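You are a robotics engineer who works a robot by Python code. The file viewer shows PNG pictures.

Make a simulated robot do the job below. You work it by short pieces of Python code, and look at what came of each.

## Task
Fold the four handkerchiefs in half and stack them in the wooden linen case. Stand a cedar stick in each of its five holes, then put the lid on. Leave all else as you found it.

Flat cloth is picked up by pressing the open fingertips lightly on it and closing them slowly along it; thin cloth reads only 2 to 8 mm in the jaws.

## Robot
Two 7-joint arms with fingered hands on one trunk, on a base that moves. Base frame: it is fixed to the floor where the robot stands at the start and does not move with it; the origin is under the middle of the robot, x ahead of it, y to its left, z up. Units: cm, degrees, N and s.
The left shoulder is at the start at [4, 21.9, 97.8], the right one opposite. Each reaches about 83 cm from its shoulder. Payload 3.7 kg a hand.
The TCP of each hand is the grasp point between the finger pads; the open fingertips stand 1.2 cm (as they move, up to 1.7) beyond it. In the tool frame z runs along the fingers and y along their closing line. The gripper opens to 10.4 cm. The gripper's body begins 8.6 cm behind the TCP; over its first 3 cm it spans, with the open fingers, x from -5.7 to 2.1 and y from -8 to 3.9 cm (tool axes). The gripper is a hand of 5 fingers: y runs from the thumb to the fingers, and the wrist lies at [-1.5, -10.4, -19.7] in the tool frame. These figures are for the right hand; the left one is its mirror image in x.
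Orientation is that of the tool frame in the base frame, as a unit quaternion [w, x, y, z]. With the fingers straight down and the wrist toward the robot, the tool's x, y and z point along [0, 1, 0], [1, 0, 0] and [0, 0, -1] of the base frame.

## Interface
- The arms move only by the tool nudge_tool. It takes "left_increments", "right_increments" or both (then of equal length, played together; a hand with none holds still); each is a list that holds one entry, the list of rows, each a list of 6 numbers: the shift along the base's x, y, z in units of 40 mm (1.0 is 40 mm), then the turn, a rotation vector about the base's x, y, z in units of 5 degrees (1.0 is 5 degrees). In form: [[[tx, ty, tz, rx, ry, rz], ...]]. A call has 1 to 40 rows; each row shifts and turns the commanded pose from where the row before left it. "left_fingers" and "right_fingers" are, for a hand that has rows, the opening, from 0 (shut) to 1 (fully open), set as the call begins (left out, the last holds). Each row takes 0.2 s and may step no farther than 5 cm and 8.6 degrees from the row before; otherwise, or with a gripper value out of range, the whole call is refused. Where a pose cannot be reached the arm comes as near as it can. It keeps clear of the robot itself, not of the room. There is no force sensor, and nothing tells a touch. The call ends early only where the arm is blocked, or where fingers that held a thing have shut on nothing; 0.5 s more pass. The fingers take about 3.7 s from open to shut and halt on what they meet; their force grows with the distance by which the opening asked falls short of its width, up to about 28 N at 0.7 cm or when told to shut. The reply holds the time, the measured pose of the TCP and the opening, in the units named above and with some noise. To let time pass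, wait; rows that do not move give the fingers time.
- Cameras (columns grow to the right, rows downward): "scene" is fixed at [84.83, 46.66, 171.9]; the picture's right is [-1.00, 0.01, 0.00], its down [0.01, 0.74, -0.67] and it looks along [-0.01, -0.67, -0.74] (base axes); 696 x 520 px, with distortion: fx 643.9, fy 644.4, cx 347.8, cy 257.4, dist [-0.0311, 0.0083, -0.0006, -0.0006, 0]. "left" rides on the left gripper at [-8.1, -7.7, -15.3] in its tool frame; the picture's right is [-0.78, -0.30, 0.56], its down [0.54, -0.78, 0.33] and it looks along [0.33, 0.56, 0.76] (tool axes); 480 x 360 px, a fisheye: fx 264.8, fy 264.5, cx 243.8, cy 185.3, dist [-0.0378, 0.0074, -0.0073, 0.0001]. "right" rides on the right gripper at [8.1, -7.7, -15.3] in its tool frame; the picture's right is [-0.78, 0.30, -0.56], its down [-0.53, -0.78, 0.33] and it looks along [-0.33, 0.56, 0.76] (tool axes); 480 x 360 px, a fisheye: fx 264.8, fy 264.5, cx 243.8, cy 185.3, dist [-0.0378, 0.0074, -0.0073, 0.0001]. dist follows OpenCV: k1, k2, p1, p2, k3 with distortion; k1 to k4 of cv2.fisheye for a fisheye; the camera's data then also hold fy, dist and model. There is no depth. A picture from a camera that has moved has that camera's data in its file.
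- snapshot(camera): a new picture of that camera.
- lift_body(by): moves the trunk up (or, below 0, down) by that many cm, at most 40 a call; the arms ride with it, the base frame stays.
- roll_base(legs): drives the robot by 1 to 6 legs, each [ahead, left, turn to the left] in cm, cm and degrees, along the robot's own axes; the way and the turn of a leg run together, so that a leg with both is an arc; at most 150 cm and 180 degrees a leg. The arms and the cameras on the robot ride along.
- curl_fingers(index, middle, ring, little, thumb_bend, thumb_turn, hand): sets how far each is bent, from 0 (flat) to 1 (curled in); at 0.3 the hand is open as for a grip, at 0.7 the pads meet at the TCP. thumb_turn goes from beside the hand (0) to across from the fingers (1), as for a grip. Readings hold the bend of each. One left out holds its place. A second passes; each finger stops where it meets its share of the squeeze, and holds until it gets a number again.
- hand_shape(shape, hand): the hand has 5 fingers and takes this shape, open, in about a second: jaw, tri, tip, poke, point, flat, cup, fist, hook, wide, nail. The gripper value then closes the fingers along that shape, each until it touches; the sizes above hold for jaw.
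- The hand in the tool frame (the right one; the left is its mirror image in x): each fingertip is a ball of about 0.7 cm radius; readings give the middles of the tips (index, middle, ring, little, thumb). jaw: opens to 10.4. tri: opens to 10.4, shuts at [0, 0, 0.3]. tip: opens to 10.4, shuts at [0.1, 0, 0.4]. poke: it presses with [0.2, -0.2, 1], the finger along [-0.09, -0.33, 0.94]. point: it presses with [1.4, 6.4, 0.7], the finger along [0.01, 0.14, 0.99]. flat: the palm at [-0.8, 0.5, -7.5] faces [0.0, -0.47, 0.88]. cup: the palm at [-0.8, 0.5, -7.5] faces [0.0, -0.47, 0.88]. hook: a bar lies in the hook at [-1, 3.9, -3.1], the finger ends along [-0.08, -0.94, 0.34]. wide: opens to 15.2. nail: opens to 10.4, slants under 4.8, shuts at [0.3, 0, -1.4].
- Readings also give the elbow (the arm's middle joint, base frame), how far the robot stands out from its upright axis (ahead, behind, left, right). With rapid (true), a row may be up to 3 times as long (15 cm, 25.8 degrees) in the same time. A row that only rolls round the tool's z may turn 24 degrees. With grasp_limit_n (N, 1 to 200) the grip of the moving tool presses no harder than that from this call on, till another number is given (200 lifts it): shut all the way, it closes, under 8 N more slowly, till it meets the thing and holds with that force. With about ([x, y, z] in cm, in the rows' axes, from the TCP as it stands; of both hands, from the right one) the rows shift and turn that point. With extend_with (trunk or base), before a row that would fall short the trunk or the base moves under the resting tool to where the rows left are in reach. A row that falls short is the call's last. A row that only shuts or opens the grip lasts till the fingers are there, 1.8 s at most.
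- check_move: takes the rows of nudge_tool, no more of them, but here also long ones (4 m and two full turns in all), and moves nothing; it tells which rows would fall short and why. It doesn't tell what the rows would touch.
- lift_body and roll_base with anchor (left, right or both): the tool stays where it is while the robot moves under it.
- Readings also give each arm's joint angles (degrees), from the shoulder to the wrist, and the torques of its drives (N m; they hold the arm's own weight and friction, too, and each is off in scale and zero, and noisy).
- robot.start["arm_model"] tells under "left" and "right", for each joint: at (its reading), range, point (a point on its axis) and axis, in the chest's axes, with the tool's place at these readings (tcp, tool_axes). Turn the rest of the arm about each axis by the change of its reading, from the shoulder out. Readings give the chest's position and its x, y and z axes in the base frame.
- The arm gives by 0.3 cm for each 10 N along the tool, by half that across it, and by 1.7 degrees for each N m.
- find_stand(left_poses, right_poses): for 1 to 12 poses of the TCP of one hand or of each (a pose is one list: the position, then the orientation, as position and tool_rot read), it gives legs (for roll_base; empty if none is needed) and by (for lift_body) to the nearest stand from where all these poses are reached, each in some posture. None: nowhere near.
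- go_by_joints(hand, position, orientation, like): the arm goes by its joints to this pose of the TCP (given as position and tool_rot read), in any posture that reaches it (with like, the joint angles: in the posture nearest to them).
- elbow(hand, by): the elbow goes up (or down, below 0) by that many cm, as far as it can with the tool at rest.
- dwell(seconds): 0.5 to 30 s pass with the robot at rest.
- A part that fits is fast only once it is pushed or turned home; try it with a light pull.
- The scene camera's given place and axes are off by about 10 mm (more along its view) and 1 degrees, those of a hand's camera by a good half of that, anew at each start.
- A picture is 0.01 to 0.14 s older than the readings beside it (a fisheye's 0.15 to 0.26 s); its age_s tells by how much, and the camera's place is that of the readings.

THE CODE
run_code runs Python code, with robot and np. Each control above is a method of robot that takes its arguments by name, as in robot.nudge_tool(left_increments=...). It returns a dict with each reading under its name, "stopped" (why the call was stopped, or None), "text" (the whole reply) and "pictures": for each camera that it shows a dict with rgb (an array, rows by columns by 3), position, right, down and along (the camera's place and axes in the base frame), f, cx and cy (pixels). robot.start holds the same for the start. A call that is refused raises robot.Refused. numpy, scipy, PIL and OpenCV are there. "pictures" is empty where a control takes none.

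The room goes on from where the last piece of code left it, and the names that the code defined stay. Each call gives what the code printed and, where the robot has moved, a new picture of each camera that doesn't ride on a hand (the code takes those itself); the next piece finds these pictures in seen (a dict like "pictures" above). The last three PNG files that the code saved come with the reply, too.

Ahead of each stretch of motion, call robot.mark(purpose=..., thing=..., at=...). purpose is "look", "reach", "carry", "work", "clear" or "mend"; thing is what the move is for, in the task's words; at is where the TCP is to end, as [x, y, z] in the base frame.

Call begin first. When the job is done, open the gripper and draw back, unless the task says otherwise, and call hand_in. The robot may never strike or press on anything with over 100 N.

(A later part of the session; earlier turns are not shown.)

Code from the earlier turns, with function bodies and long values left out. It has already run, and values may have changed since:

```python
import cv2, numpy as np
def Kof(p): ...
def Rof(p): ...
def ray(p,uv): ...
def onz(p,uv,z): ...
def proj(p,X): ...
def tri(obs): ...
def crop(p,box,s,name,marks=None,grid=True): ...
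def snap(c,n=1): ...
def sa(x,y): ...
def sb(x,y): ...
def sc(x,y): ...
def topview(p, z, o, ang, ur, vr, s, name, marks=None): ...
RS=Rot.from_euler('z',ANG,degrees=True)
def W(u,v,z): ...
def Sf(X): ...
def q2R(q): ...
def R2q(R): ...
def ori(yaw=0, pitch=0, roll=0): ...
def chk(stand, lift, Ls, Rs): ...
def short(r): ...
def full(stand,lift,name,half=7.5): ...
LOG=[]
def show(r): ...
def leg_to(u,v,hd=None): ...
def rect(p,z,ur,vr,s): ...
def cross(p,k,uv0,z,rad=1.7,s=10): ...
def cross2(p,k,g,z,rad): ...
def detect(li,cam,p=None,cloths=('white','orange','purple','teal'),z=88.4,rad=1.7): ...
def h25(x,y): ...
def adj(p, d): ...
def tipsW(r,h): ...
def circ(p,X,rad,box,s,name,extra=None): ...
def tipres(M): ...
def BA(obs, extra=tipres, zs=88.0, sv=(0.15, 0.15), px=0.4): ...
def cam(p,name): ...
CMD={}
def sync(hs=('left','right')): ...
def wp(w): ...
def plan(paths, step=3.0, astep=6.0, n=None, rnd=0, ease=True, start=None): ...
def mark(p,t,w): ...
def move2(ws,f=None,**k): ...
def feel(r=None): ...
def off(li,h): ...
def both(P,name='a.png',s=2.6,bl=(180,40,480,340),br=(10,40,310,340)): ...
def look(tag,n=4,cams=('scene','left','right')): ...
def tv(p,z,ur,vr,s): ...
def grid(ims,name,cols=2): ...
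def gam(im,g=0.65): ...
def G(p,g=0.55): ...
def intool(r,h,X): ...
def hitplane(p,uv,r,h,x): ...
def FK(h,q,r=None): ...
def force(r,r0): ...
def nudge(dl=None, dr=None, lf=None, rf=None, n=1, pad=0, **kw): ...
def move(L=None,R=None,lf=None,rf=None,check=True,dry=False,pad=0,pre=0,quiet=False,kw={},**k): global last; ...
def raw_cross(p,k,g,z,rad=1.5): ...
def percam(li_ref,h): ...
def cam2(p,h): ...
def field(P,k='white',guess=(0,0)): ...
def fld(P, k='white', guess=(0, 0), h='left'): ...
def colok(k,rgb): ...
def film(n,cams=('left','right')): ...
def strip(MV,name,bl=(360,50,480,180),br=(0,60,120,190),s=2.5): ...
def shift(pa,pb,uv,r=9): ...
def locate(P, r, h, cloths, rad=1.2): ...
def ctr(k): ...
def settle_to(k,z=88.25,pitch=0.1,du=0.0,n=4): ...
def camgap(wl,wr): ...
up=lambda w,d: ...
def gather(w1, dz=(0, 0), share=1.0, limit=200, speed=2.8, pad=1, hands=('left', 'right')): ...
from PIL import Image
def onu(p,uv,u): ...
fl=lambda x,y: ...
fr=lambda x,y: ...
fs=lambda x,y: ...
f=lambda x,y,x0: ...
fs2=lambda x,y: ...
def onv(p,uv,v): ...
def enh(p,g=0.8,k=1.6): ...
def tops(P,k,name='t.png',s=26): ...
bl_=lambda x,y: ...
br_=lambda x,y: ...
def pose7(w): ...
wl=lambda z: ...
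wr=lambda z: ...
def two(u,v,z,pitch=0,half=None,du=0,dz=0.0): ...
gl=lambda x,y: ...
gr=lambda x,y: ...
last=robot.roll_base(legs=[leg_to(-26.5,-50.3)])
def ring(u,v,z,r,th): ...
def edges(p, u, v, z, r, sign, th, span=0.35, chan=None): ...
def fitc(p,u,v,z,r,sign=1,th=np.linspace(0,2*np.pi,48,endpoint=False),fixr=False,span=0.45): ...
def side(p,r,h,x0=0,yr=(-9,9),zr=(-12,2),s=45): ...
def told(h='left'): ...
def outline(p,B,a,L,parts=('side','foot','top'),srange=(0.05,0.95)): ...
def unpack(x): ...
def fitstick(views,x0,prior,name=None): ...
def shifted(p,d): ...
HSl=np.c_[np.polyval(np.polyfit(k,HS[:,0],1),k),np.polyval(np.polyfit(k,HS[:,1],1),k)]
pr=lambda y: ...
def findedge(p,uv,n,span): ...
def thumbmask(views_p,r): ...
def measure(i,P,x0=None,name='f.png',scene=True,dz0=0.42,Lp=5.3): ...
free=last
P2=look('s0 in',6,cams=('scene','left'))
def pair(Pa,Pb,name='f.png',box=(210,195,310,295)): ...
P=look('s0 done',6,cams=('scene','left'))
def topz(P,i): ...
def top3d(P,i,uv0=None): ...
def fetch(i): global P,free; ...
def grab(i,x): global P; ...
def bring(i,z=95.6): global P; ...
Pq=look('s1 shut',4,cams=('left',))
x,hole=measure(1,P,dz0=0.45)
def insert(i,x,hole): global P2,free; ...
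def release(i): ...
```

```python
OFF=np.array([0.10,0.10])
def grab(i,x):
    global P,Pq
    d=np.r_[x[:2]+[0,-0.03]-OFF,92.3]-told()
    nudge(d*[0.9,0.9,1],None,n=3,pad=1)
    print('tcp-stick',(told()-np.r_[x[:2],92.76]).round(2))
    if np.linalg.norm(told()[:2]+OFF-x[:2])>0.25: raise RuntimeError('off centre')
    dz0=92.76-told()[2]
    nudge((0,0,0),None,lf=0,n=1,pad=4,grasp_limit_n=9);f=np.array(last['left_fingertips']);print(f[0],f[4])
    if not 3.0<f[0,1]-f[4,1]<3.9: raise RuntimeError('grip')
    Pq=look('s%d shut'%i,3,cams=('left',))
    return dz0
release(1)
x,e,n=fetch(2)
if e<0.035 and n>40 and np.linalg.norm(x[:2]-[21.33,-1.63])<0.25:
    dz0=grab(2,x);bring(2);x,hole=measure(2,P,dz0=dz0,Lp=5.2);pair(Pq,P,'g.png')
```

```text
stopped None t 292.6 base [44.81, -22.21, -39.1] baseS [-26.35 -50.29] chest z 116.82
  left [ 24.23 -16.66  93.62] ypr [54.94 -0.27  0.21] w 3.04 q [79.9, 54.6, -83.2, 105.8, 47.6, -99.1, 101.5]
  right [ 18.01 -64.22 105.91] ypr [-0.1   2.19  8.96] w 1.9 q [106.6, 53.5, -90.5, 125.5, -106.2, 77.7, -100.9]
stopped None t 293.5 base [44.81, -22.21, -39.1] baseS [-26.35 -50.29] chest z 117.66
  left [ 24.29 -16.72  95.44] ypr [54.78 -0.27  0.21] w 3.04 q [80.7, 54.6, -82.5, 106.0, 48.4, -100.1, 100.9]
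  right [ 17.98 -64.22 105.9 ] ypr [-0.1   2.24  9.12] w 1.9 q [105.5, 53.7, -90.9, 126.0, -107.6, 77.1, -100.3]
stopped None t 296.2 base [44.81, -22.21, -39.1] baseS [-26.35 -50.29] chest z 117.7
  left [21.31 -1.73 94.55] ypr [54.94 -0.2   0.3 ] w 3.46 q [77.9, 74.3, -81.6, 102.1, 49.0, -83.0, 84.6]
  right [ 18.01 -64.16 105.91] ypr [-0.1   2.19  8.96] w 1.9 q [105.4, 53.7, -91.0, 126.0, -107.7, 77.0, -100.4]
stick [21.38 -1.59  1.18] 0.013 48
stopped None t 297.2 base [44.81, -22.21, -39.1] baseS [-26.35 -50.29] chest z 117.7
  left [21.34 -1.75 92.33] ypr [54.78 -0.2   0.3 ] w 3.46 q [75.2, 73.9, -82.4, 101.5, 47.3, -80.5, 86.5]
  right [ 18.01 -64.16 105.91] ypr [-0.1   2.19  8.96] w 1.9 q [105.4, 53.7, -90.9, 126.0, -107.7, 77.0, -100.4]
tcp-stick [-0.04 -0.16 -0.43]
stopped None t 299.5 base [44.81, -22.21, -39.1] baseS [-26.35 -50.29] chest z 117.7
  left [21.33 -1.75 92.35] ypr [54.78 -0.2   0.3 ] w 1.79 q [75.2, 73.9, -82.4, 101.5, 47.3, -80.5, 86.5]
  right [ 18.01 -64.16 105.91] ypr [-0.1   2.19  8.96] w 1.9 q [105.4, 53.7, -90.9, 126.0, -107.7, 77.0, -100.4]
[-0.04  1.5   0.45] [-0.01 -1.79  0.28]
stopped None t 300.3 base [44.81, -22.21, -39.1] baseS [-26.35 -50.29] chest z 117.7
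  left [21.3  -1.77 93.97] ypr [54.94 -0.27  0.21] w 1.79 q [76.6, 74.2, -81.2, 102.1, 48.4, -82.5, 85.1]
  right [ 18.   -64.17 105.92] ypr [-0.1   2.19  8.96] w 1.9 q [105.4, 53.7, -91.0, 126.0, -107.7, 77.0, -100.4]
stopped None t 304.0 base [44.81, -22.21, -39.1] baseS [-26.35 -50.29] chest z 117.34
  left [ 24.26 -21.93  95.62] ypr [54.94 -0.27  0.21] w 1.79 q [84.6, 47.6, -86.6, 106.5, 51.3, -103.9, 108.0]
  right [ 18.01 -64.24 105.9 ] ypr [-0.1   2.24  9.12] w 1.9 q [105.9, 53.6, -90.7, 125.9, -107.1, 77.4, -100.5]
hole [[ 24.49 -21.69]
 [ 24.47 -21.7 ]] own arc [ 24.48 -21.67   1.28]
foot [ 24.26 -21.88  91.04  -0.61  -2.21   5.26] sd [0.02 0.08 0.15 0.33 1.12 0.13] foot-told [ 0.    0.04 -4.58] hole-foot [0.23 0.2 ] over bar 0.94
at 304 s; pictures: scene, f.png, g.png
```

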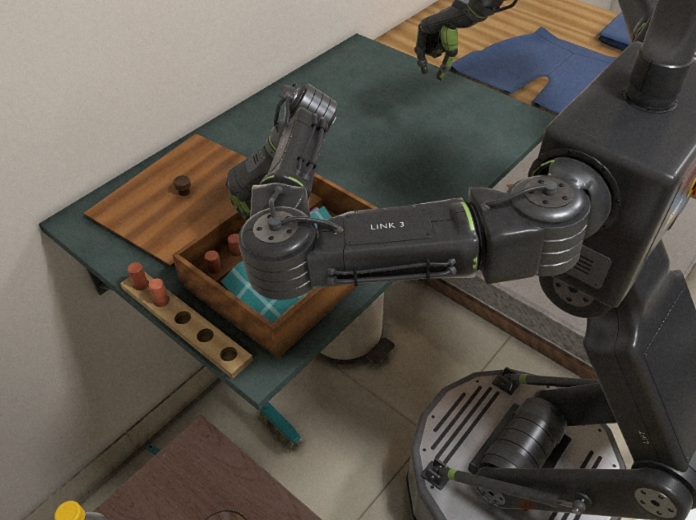

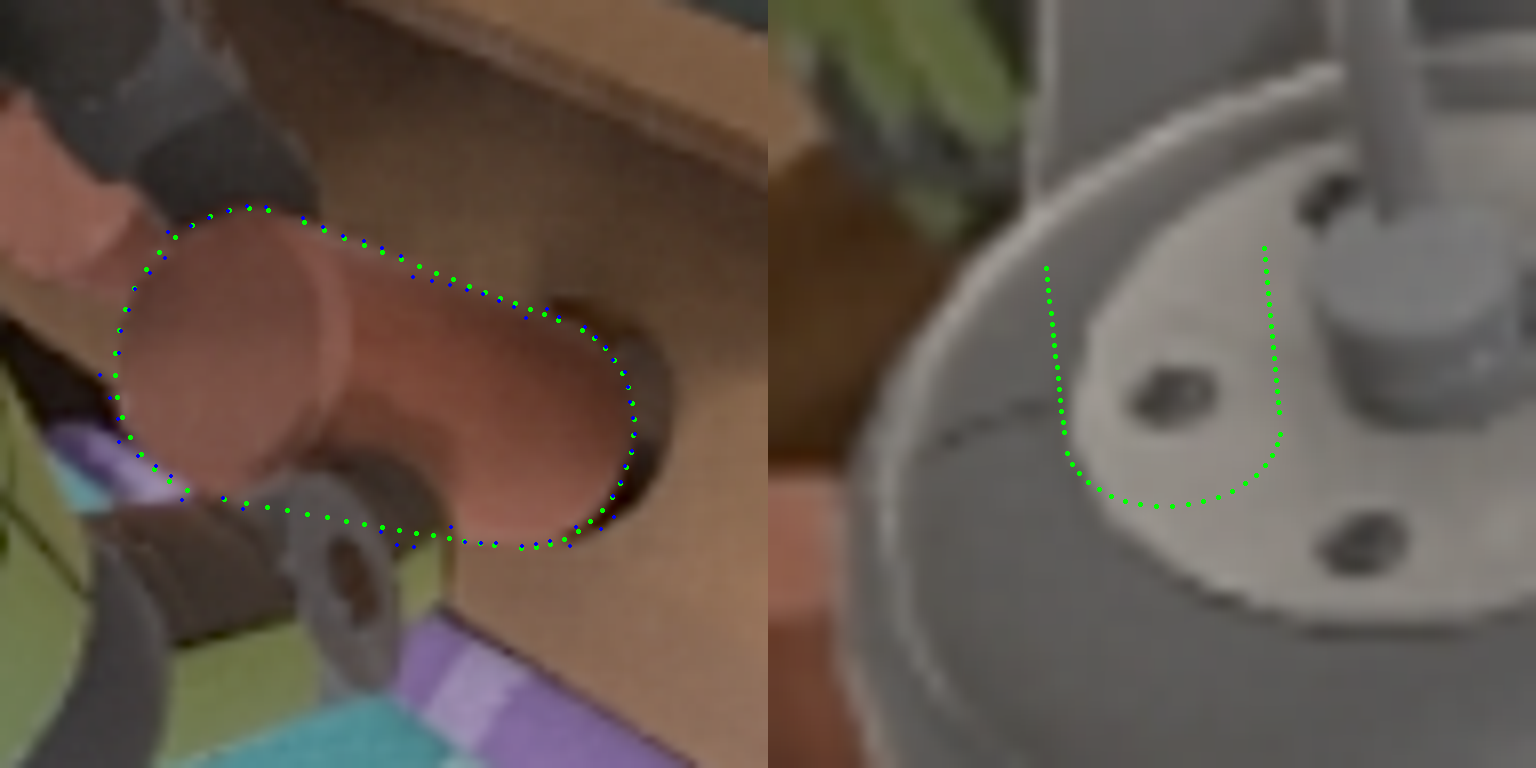

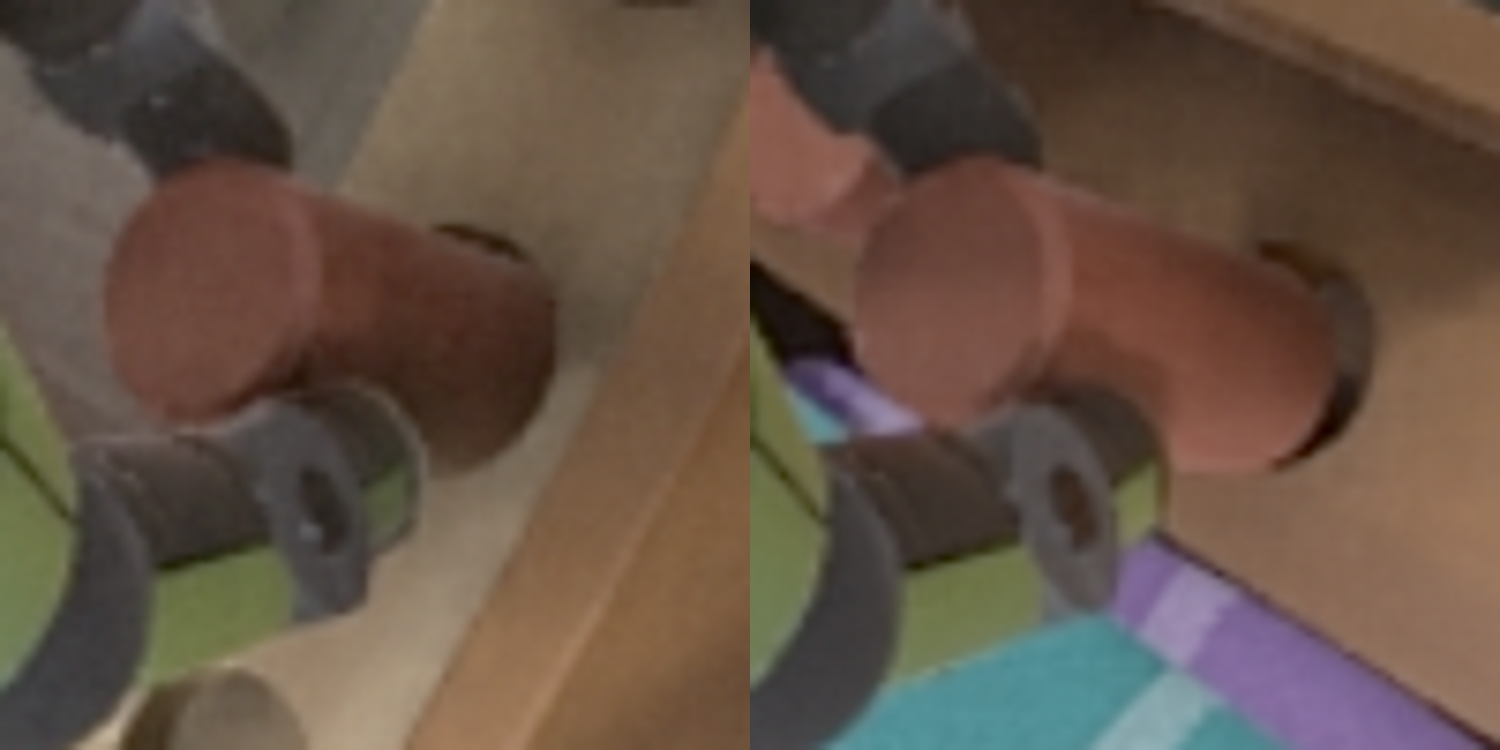

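```python
def measure1(i,P,dz0,name='f.png'):
    p=cam(P['left'],'left');T=told();zf=T[2]-4.79+(dz0-0.41)
    js=[j for j in (i+1,i+2) if j<5];est=[]
    for j in js:
        x,e,n=fitc(p,HSl[j,0],HSl[j,1]+.1,90.1,1.27);est.append(x[:2]-HSl[j]+HSl[i])
    h0=est[0] if est else HSl[i]+HB
    xa,e,n=fitc(p,h0[0],h0[1],90.1,1.28,th=np.radians(np.linspace(-140,-40,24)),fixr=True,span=0.25)
    print('hole',np.round(est,2),'own arc',xa.round(2),round(e,3),n)
    hole=h0 if est else xa[:2]
    pr=lambda y:np.array([(y[2]-zf)/0.01,y[3]/5,y[4]/5,(y[5]-5.25)/0.1])
    x,sd=fitstick([(p,('side','foot','top'),(0.05,0.95),1)],[T[0]+.1,T[1]+.15,zf,0,0,5.25],pr,name)
    print('foot',x.round(2),'foot-told',(x[:3]-T).round(2),'hole-foot',(hole-x[:2]).round(2),'over bar',round(x[2]-90.1,2))
    return x,hole
x,hole=measure1(2,P,dz0);HB=hole-HSl[2]
```

```text
hole [[ 24.49 -21.69]
 [ 24.47 -21.7 ]] own arc [ 24.49 -21.67   1.28] 0.007 24
foot [ 24.24 -21.77  90.85  -0.2   -4.4    5.57] foot-told [-0.02  0.16 -4.77] hole-foot [0.25 0.08] over bar 0.75
at 304 s; pictures: f.png
```

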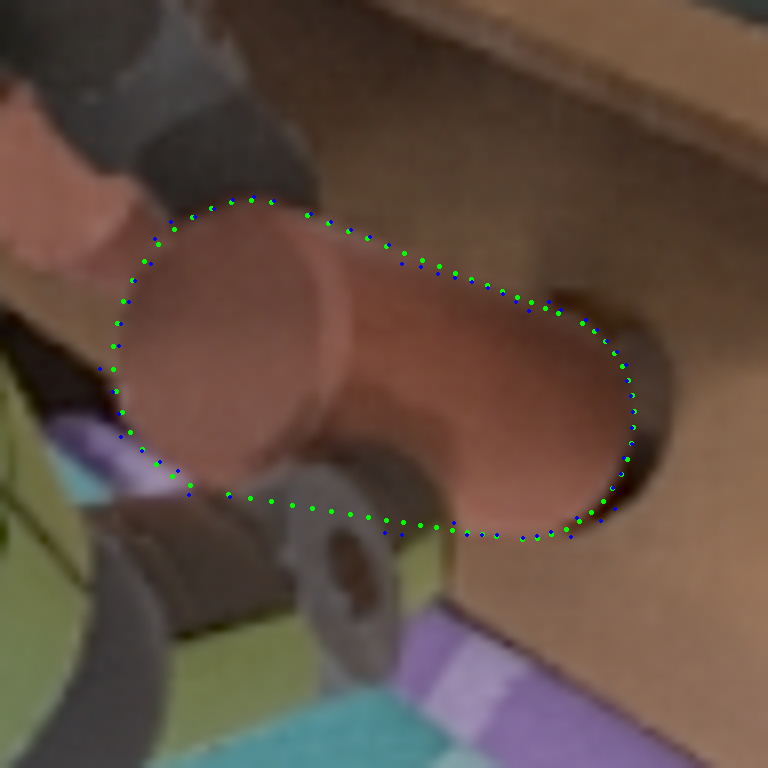

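```python
def closer(i,x,hole,gap=0.33):
    global P
    d=hole-x[:2]
    nudge((d[0]+0.04,d[1],90.1+gap-x[2]),None,n=2,pad=1)
    P=look('s%d near2'%i,8,cams=('scene','left'))
    return measure1(i,P,dz0)
x,hole=closer(2,x,hole)
if np.linalg.norm(hole-x[:2])<0.13: insert(2,x,hole)
```

```text
stopped None t 304.7 base [44.81, -22.21, -39.1] baseS [-26.35 -50.29] chest z 117.33
  left [ 24.52 -21.78  95.2 ] ypr [54.94 -0.11  0.23] w 1.79 q [84.2, 47.5, -86.8, 105.8, 50.8, -103.2, 107.8]
  right [ 18.01 -64.24 105.9 ] ypr [-0.1   2.24  9.12] w 1.9 q [105.9, 53.6, -90.7, 125.9, -107.1, 77.4, -100.5]
hole [[ 24.56 -21.72]
 [ 24.55 -21.69]] own arc [ 24.61 -21.73   1.28] 0.006 24
foot [ 24.62 -22.05  90.43  -2.15   2.56   5.4 ] foot-told [ 0.09 -0.27 -4.77] hole-foot [-0.05  0.34] over bar 0.33
at 305 s; pictures: scene, f.png
```

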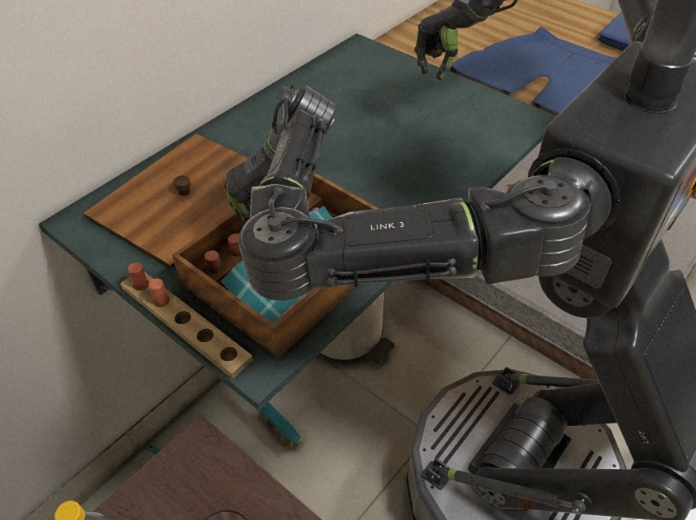

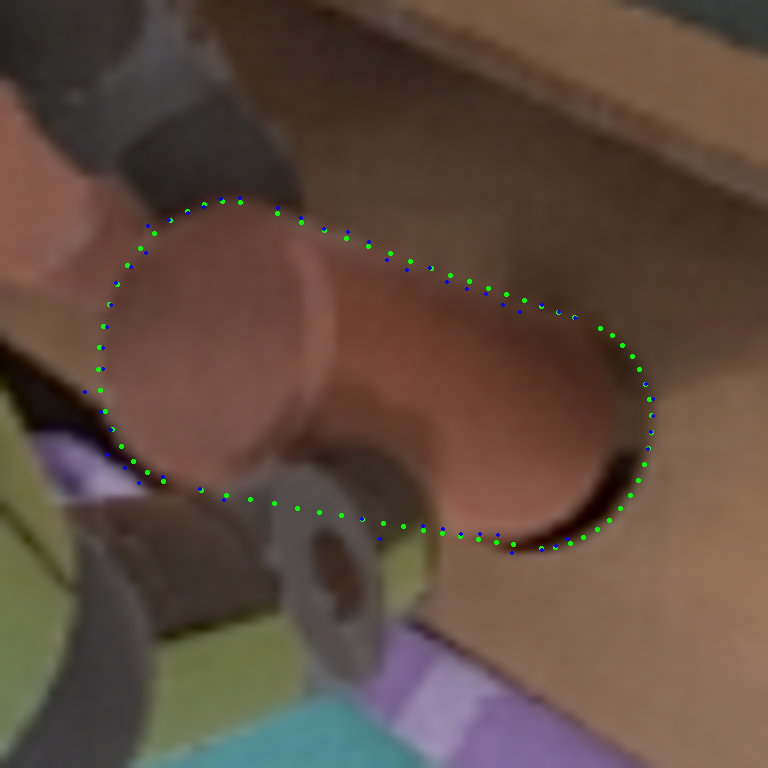

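```python
tag,r0,P0=[q for q in LOG if q[0]=='s2 near'][-1]
ft=intool(r0,'left',W(24.24,-21.77,90.85));print(ft)
def footnow(ft): return Sf(np.array(last['left_position'])+q2R(last['left_tool_rot']).apply(ft))
x=footnow(ft);hole=np.array([24.575,-21.72]);print(x,hole-x[:2])
p=cam(P['left'],'left');T=told()
pr=lambda y:np.array([(y[2]-x[2])/0.01,(y[0]-x[0])/0.1,(y[1]-x[1])/0.1,y[3]/5,y[4]/5,(y[5]-5.4)/0.1])
_fe=findedge
def findedge(p,uv,n,span): return _fe(p,uv,n,min(span,2.25))
y,sd=fitstick([(p,('side','foot','top'),(0.05,0.95),1)],[x[0],x[1],x[2],-0.2,-4,5.5],pr,'f.png');findedge=_fe
print(y,hole-y[:2])
```

```text
[0.09 0.1  4.77]
[ 24.5  -21.63  90.43] [ 0.08 -0.09]
[ 24.45 -21.64  90.43   0.16  -3.61   5.5 ] [ 0.12 -0.08]
at 305 s; pictures: f.png
```

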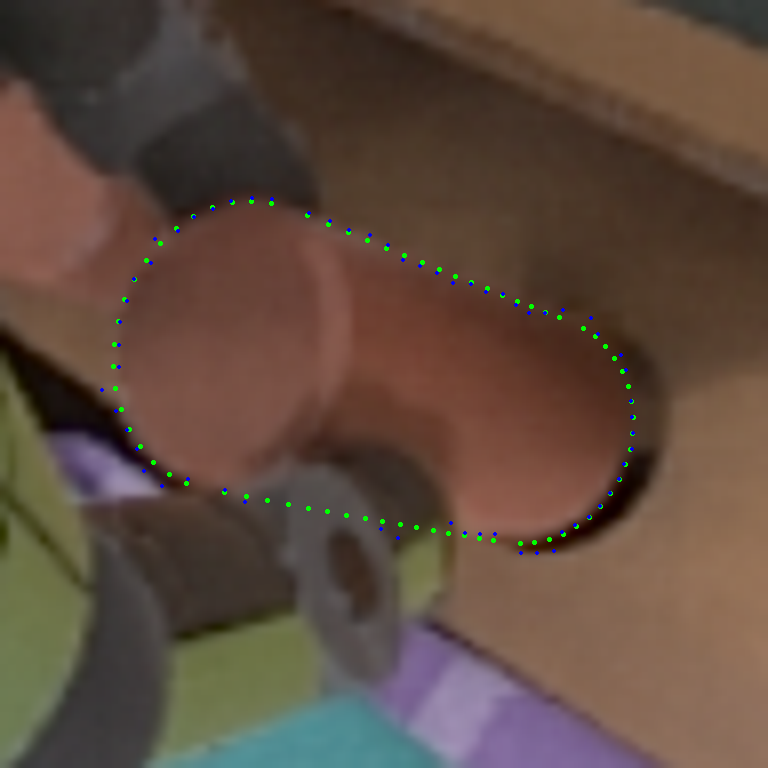

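```python
import inspect
print(x,hole,told())
insert(2,x,hole)
```

```text
[ 24.5  -21.63  90.43] [ 24.57 -21.72] [ 24.52 -21.78  95.2 ]
stopped None t 306.3 base [44.81, -22.21, -39.1] baseS [-26.35 -50.29] chest z 117.34
  left [ 24.58 -21.9   93.65] ypr [54.94 -0.11  0.23] w 1.82 q [82.5, 47.1, -87.4, 105.4, 49.3, -102.0, 108.6]
  right [ 18.   -64.24 105.9 ] ypr [-0.1   2.24  9.12] w 1.9 q [105.9, 53.6, -90.7, 125.9, -107.1, 77.4, -100.5]
left dtq [-0.15  1.11 -0.18  0.41 -0.03 -0.07  0.05] F 0.5 at y -19.0
right dtq [-0.16  0.25  0.37 -0.38 -0.01  0.01  0.05] F -0.3 at y -6.6
top change 0.101
at 306 s; pictures: scene, g.png
```

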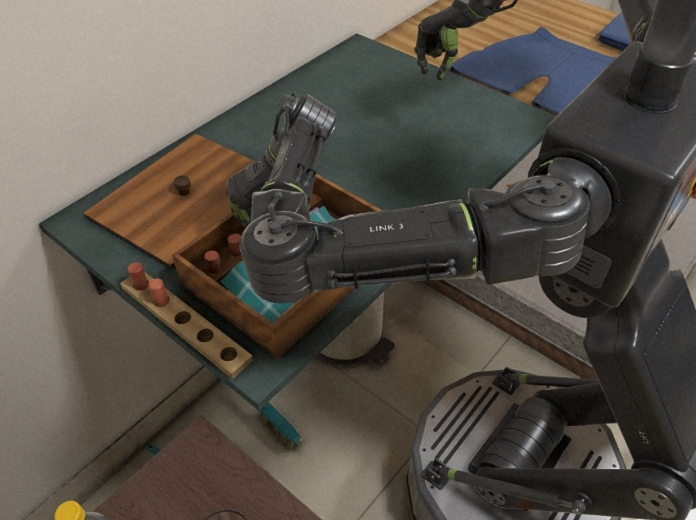

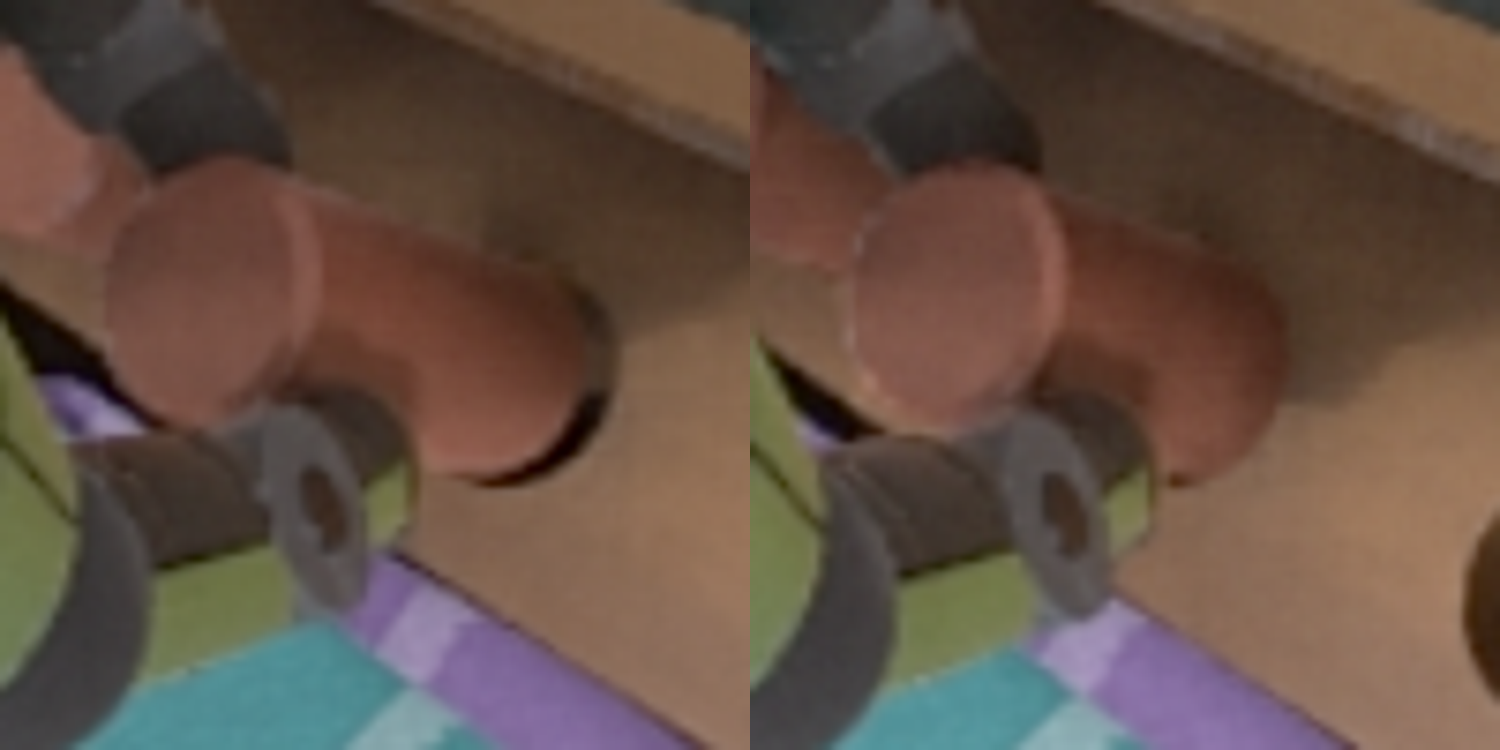

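```python
release(2)
x,e,n=fetch(3)
Image.fromarray(P['left']['rgb']).resize((960,720),Image.BICUBIC).save('a.png')
```

```text
stopped None t 307.8 base [44.81, -22.21, -39.1] baseS [-26.35 -50.29] chest z 117.34
  left [ 24.58 -21.9   93.68] ypr [54.94 -0.27  0.21] w 3.19 q [82.5, 47.1, -87.4, 105.4, 49.3, -102.0, 108.6]
  right [ 18.   -64.24 105.9 ] ypr [-0.1   2.24  9.12] w 1.9 q [105.9, 53.6, -90.7, 125.9, -107.1, 77.4, -100.5]
stopped None t 308.6 base [44.81, -22.21, -39.1] baseS [-26.35 -50.29] chest z 117.33
  left [ 24.55 -21.94  95.45] ypr [54.94 -0.27  0.21] w 3.19 q [84.0, 47.2, -86.1, 105.7, 50.8, -103.8, 107.5]
  right [ 18.   -64.24 105.91] ypr [-0.1   2.24  9.12] w 1.9 q [105.9, 53.6, -90.7, 125.9, -107.1, 77.4, -100.5]
stopped None t 311.8 base [44.81, -22.21, -39.1] baseS [-26.35 -50.29] chest z 117.59
  left [26.8  -1.79 94.63] ypr [54.94 -0.2   0.3 ] w 3.69 q [81.8, 65.2, -84.6, 88.9, 49.8, -81.0, 81.1]
  right [ 18.01 -64.16 105.91] ypr [-0.1   2.19  8.96] w 1.9 q [105.6, 53.7, -90.8, 125.9, -107.5, 77.2, -100.4]
stick [26.88 -1.58  1.2 ] 0.01 48
at 312 s; pictures: scene, a.png
```

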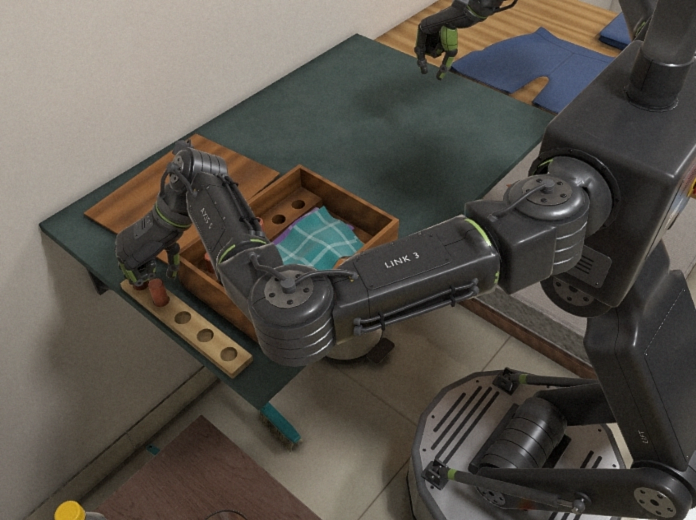

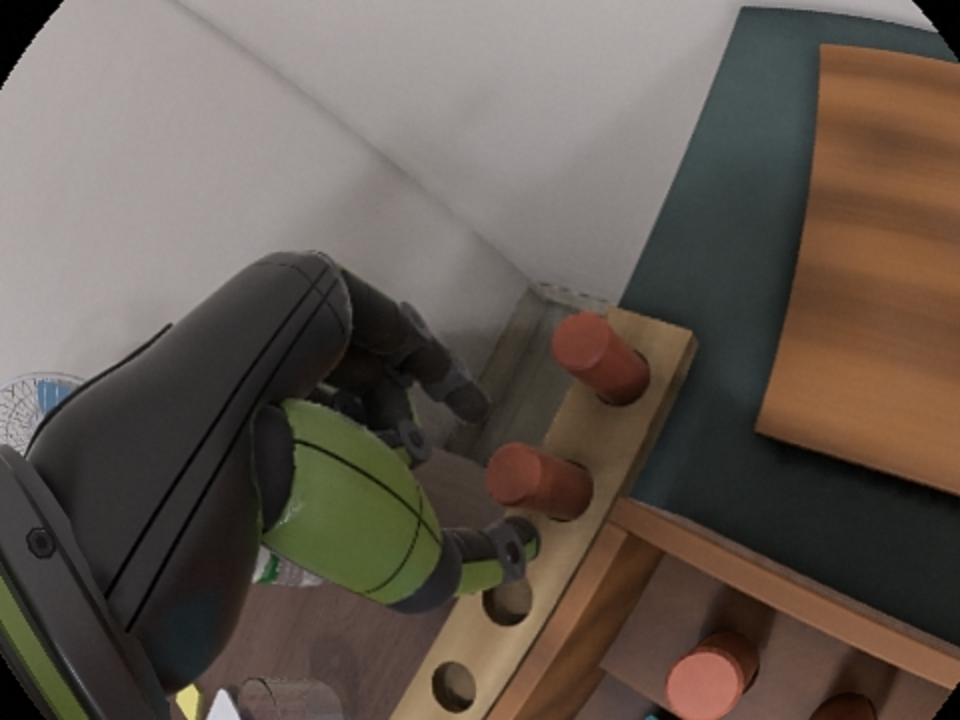

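```python
dz0=grab(3,x)
bring(3)
x,hole=measure1(3,P,dz0)
Image.fromarray(P['left']['rgb']).resize((960,720),Image.BICUBIC).save('a.png')
```

```text
stopped None t 312.9 base [44.81, -22.21, -39.1] baseS [-26.35 -50.29] chest z 117.65
  left [26.85 -1.72 92.3 ] ypr [54.94 -0.2   0.3 ] w 3.69 q [80.8, 64.8, -87.5, 88.1, 49.0, -77.7, 83.3]
  right [ 18.   -64.17 105.9 ] ypr [-0.1   2.19  8.96] w 1.9 q [105.5, 53.7, -90.9, 126.0, -107.7, 77.1, -100.3]
tcp-stick [-0.03 -0.14 -0.46]
stopped None t 315.2 base [44.81, -22.21, -39.1] baseS [-26.35 -50.29] chest z 117.65
  left [26.85 -1.73 92.34] ypr [54.94 -0.2   0.3 ] w 1.79 q [80.8, 64.8, -87.4, 88.1, 49.0, -77.7, 83.2]
  right [ 18.01 -64.17 105.91] ypr [-0.1   2.19  8.96] w 1.9 q [105.5, 53.7, -90.9, 126.0, -107.7, 77.1, -100.3]
[0.01 1.46 0.35] [ 0.04 -1.85  0.25]
stopped None t 316.1 base [44.81, -22.21, -39.1] baseS [-26.35 -50.29] chest z 117.65
  left [26.85 -1.71 93.91] ypr [54.94 -0.27  0.21] w 1.9 q [82.1, 65.0, -86.4, 88.5, 49.8, -79.6, 81.9]
  right [ 18.   -64.17 105.92] ypr [-0.1   2.19  8.96] w 1.9 q [105.5, 53.7, -90.9, 126.0, -107.7, 77.1, -100.3]
stopped None t 320.3 base [44.81, -22.21, -39.1] baseS [-26.35 -50.29] chest z 117.42
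  left [ 24.39 -27.1   95.6 ] ypr [54.94 -0.11  0.23] w 1.86 q [93.3, 39.3, -98.0, 105.1, 58.4, -101.9, 117.7]
  right [ 18.01 -64.27 105.89] ypr [-0.1   2.24  9.12] w 1.9 q [105.6, 53.7, -90.5, 125.9, -107.3, 77.4, -100.5]
hole [[ 24.61 -26.88]] own arc [ 24.61 -26.86   1.28] 0.011 24
foot [ 24.34 -27.03  90.86  -0.8   -1.24   5.3 ] foot-told [-0.04  0.06 -4.74] hole-foot [0.26 0.15] over bar 0.76
at 320 s; pictures: scene, f.png, a.png
```

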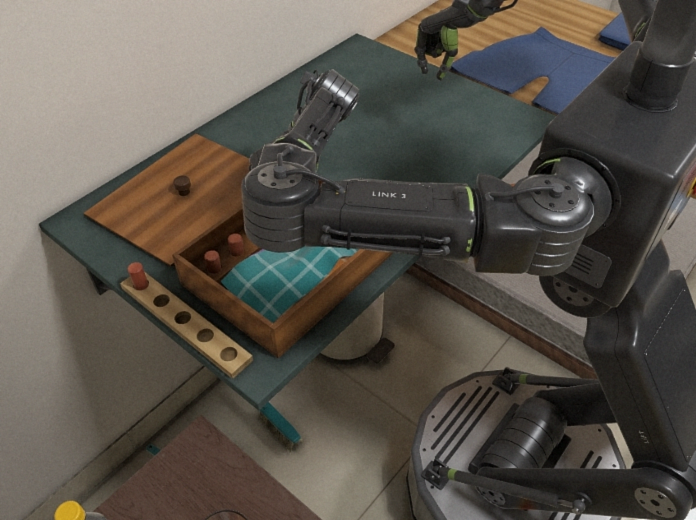

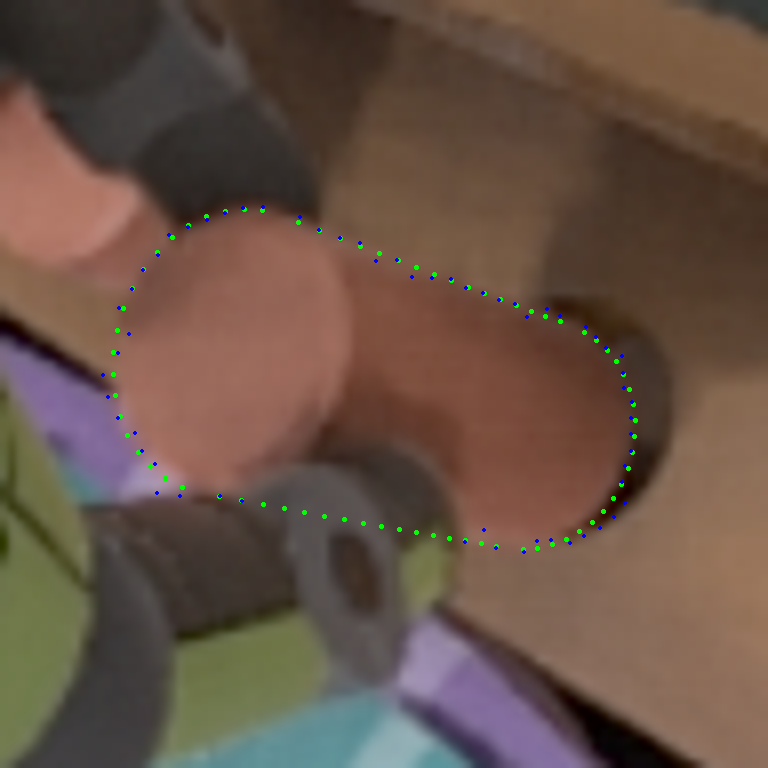

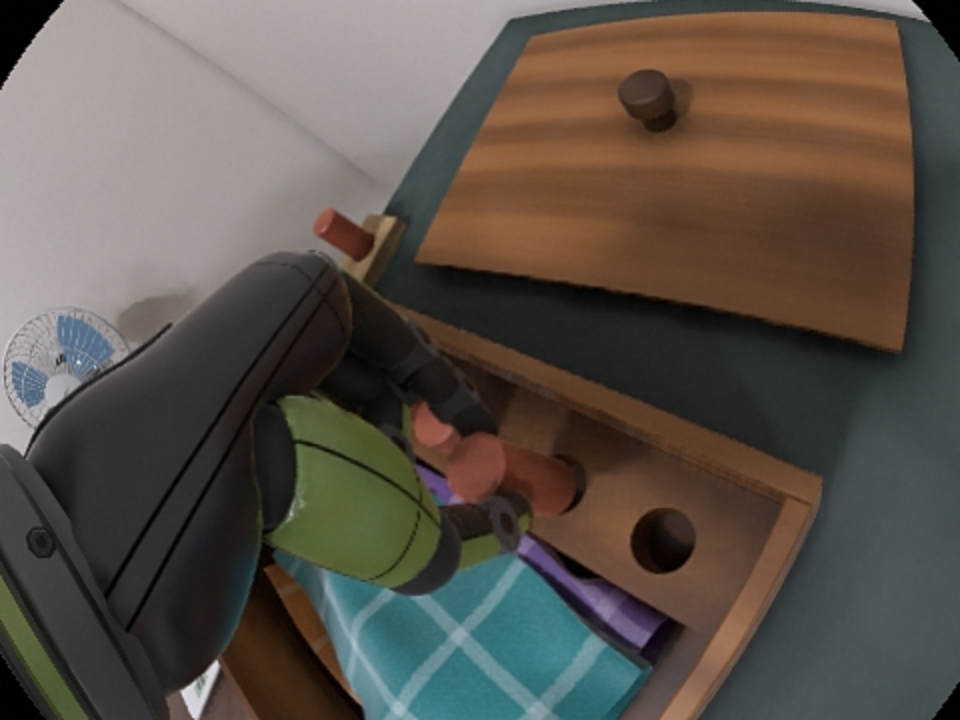

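```python
hole3=hole.copy()
T0=told().copy(); off=x[:3]-T0
d=hole-x[:2]
nudge((d[0]+0.02,d[1]+0.02,-0.42),None,n=2,pad=2)
P=look('s3 nearer',8,cams=('scene','left'))
p=cam(P['left'],'left')
T=told(); xf=T+off
xh,e,n=fitc(p,HSl[4,0],HSl[4,1]+.1,90.1,1.27); hole=xh[:2]-HSl[4]+HSl[3]
xa,e2,n2=fitc(p,hole[0],hole[1],90.1,1.28,th=np.radians(np.linspace(-140,-40,24)),fixr=True,span=0.25)
print('foot',xf.round(2),'hole',hole.round(2),xa.round(2),e2,'diff',(hole-xf[:2]).round(2), 'hole4',xh.round(2))
pair(P,P,'g.png')
```

```text
stopped None t 321.2 base [44.81, -22.21, -39.1] baseS [-26.35 -50.29] chest z 117.42
  left [ 24.53 -26.94  95.23] ypr [54.94 -0.11  0.23] w 1.86 q [92.9, 39.4, -98.2, 104.7, 57.9, -101.4, 117.5]
  right [ 18.01 -64.27 105.9 ] ypr [-0.1   2.24  9.12] w 1.9 q [105.6, 53.7, -90.5, 125.9, -107.3, 77.4, -100.5]
foot [ 24.49 -26.88  90.49] hole [ 24.48 -26.98] [ 24.52 -26.96   1.28] 0.009918003057294565 diff [-0.01 -0.1 ] hole4 [ 24.51 -32.19   1.28]
at 321 s; pictures: scene, g.png
```

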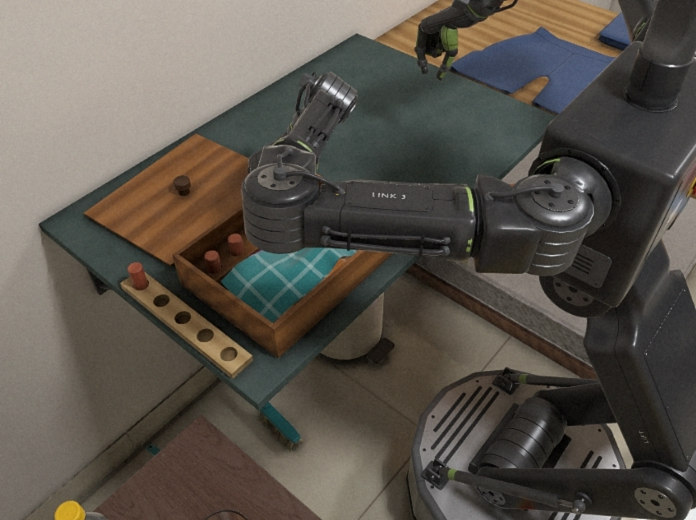

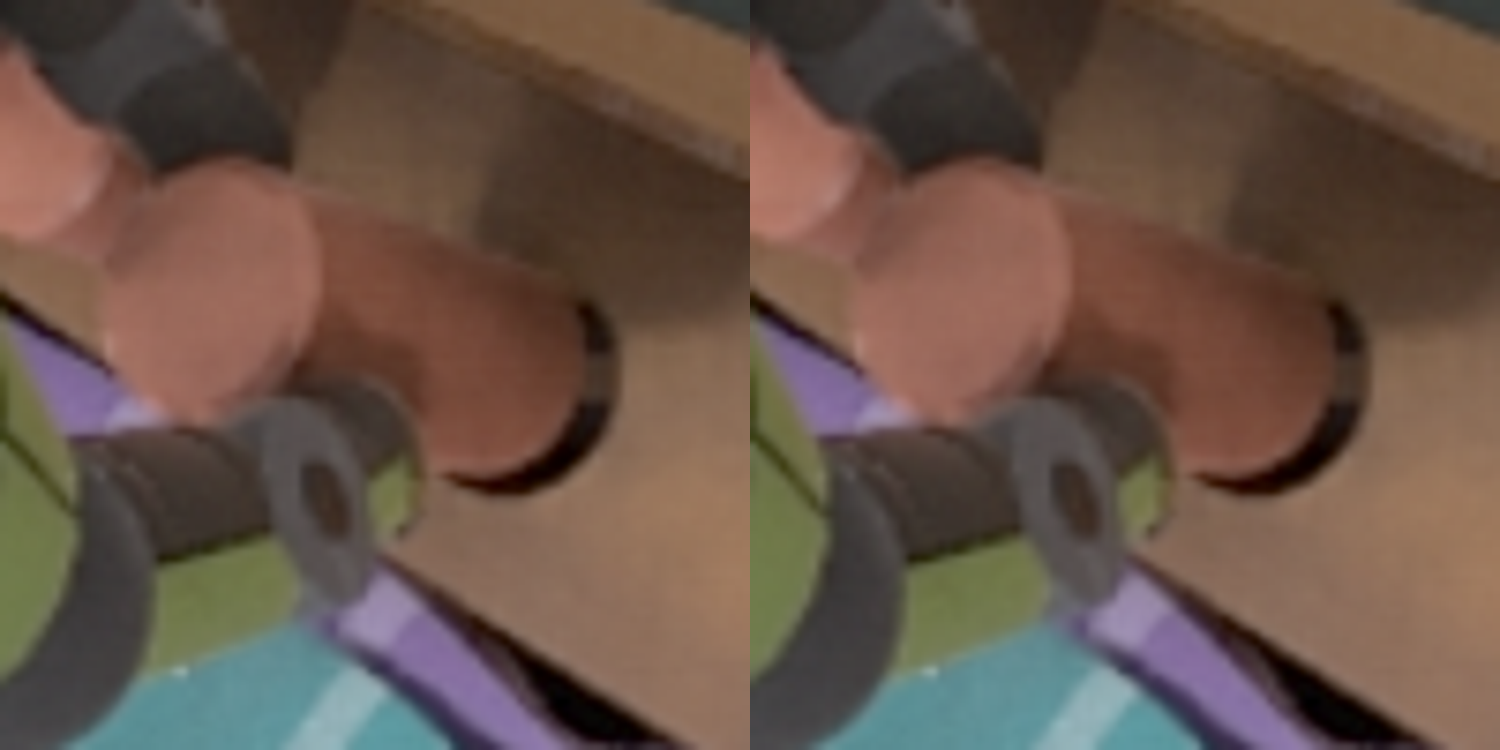

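```python
hole=(hole+xa[:2])/2
insert(3,xf,hole)
```

```text
stopped None t 322.7 base [44.81, -22.21, -39.1] baseS [-26.35 -50.29] chest z 117.42
  left [ 24.61 -27.01  93.64] ypr [54.78 -0.11  0.23] w 1.86 q [91.1, 39.1, -98.8, 104.1, 56.3, -100.2, 118.2]
  right [ 18.01 -64.27 105.9 ] ypr [-0.1   2.24  9.12] w 1.9 q [105.6, 53.7, -90.5, 125.9, -107.3, 77.4, -100.5]
left dtq [-0.22 -0.72 -0.17 -0.23 -0.06  0.01  0.04] F 0.5 at y -24.2
right dtq [-0.03  0.05  0.26 -0.36  0.   -0.02  0.02] F -0.5 at y -8.7
top change 0.075
at 323 s; pictures: scene, g.png
```

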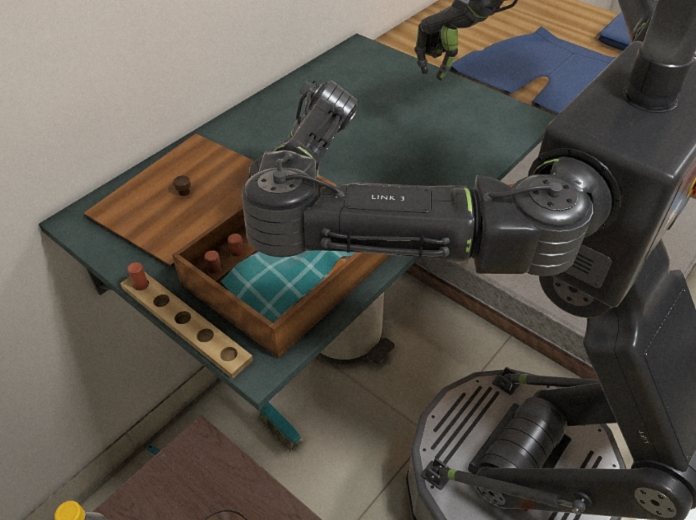

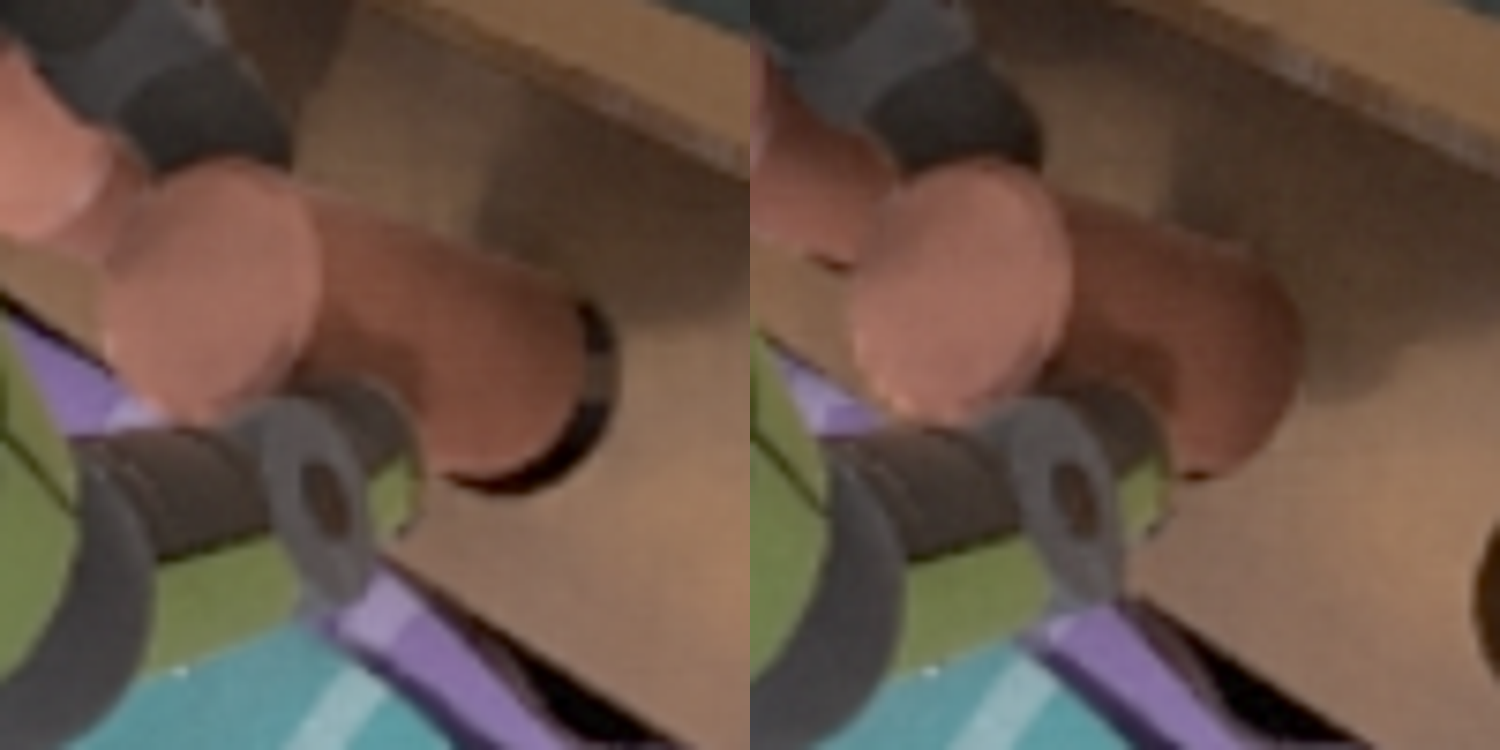

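```python
release(3)
x,e,n=fetch(4)
Image.fromarray(P['left']['rgb']).resize((960,720),Image.BICUBIC).save('a.png')
```

```text
stopped None t 324.2 base [44.81, -22.21, -39.1] baseS [-26.35 -50.29] chest z 117.42
  left [ 24.58 -27.03  93.64] ypr [54.94 -0.11  0.23] w 3.08 q [91.1, 39.1, -98.8, 104.2, 56.3, -100.3, 118.3]
  right [ 18.01 -64.27 105.9 ] ypr [-0.1   2.24  9.12] w 1.9 q [105.6, 53.7, -90.5, 125.9, -107.3, 77.4, -100.5]
stopped None t 325.4 base [44.81, -22.21, -39.1] baseS [-26.35 -50.29] chest z 117.42
  left [ 24.53 -27.04  95.44] ypr [54.94 -0.11  0.23] w 3.08 q [92.6, 39.3, -97.5, 104.7, 57.8, -102.0, 117.3]
  right [ 18.01 -64.27 105.9 ] ypr [-0.1   2.24  9.12] w 1.9 q [105.6, 53.7, -90.5, 125.9, -107.3, 77.4, -100.5]
stopped None t 329.0 base [44.81, -22.21, -39.1] baseS [-26.35 -50.29] chest z 117.68
  left [32.36 -1.67 94.63] ypr [54.94 -0.27  0.21] w 3.65 q [91.6, 55.1, -98.9, 72.8, 56.3, -73.3, 79.1]
  right [ 18.01 -64.18 105.91] ypr [-0.1   2.19  8.96] w 1.9 q [105.3, 53.7, -90.7, 126.1, -107.7, 77.2, -100.3]
stick [32.37 -1.29  1.17] 0.03 48
at 329 s; pictures: scene, a.png
```

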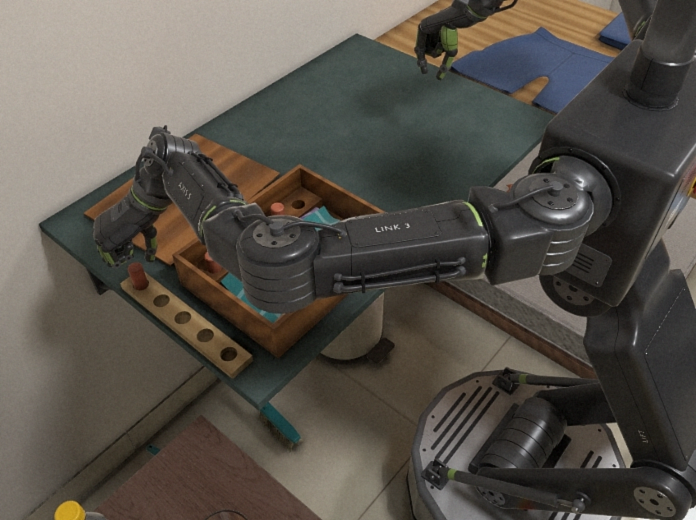

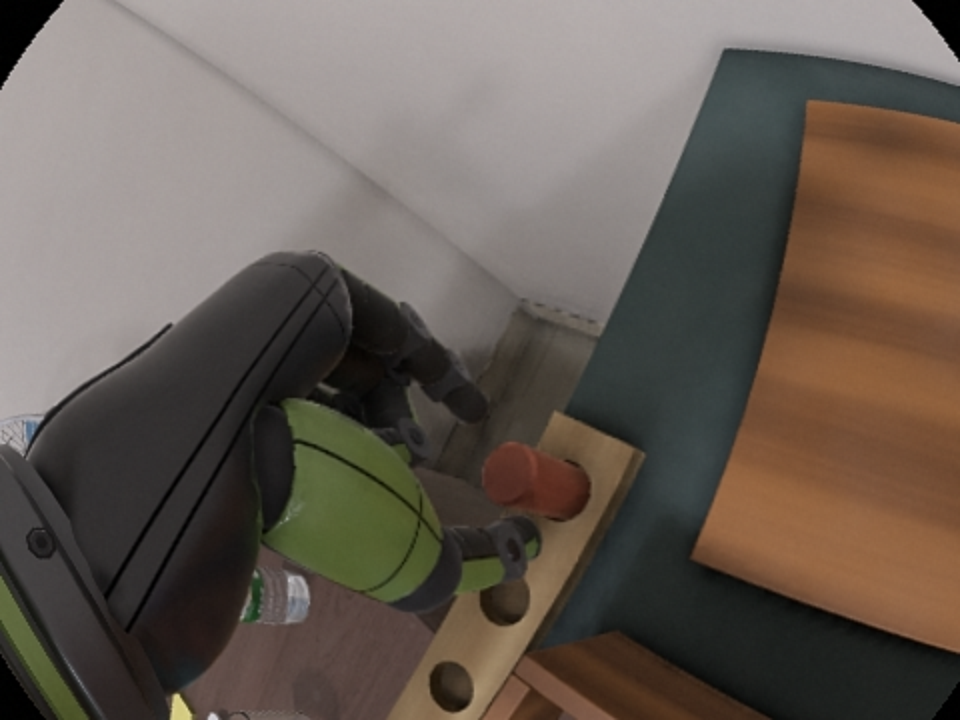

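```python
p=cam(P['left'],'left')
x2,e2,n2=fitc(p,x[0],x[1],92.76,1.19,sign=0);print(x2,e2,n2)
th=np.linspace(0,2*np.pi,40)
pts=np.array([proj(p,W(x2[0]+x2[2]*np.cos(t),x2[1]+x2[2]*np.sin(t),92.76)) for t in th]).reshape(-1,2)
im=cv2.resize(P['left']['rgb'][200:280,220:320],None,fx=9,fy=9,interpolation=cv2.INTER_CUBIC)
for q in pts: cv2.circle(im,(int((q[0]-220+.5)*9),int((q[1]-200+.5)*9)),2,(0,255,0),-1)
Image.fromarray(im).save('a.png')
```

```text
[32.36 -1.32  1.2 ] 0.022733699328138398 48
at 329 s; pictures: a.png
```

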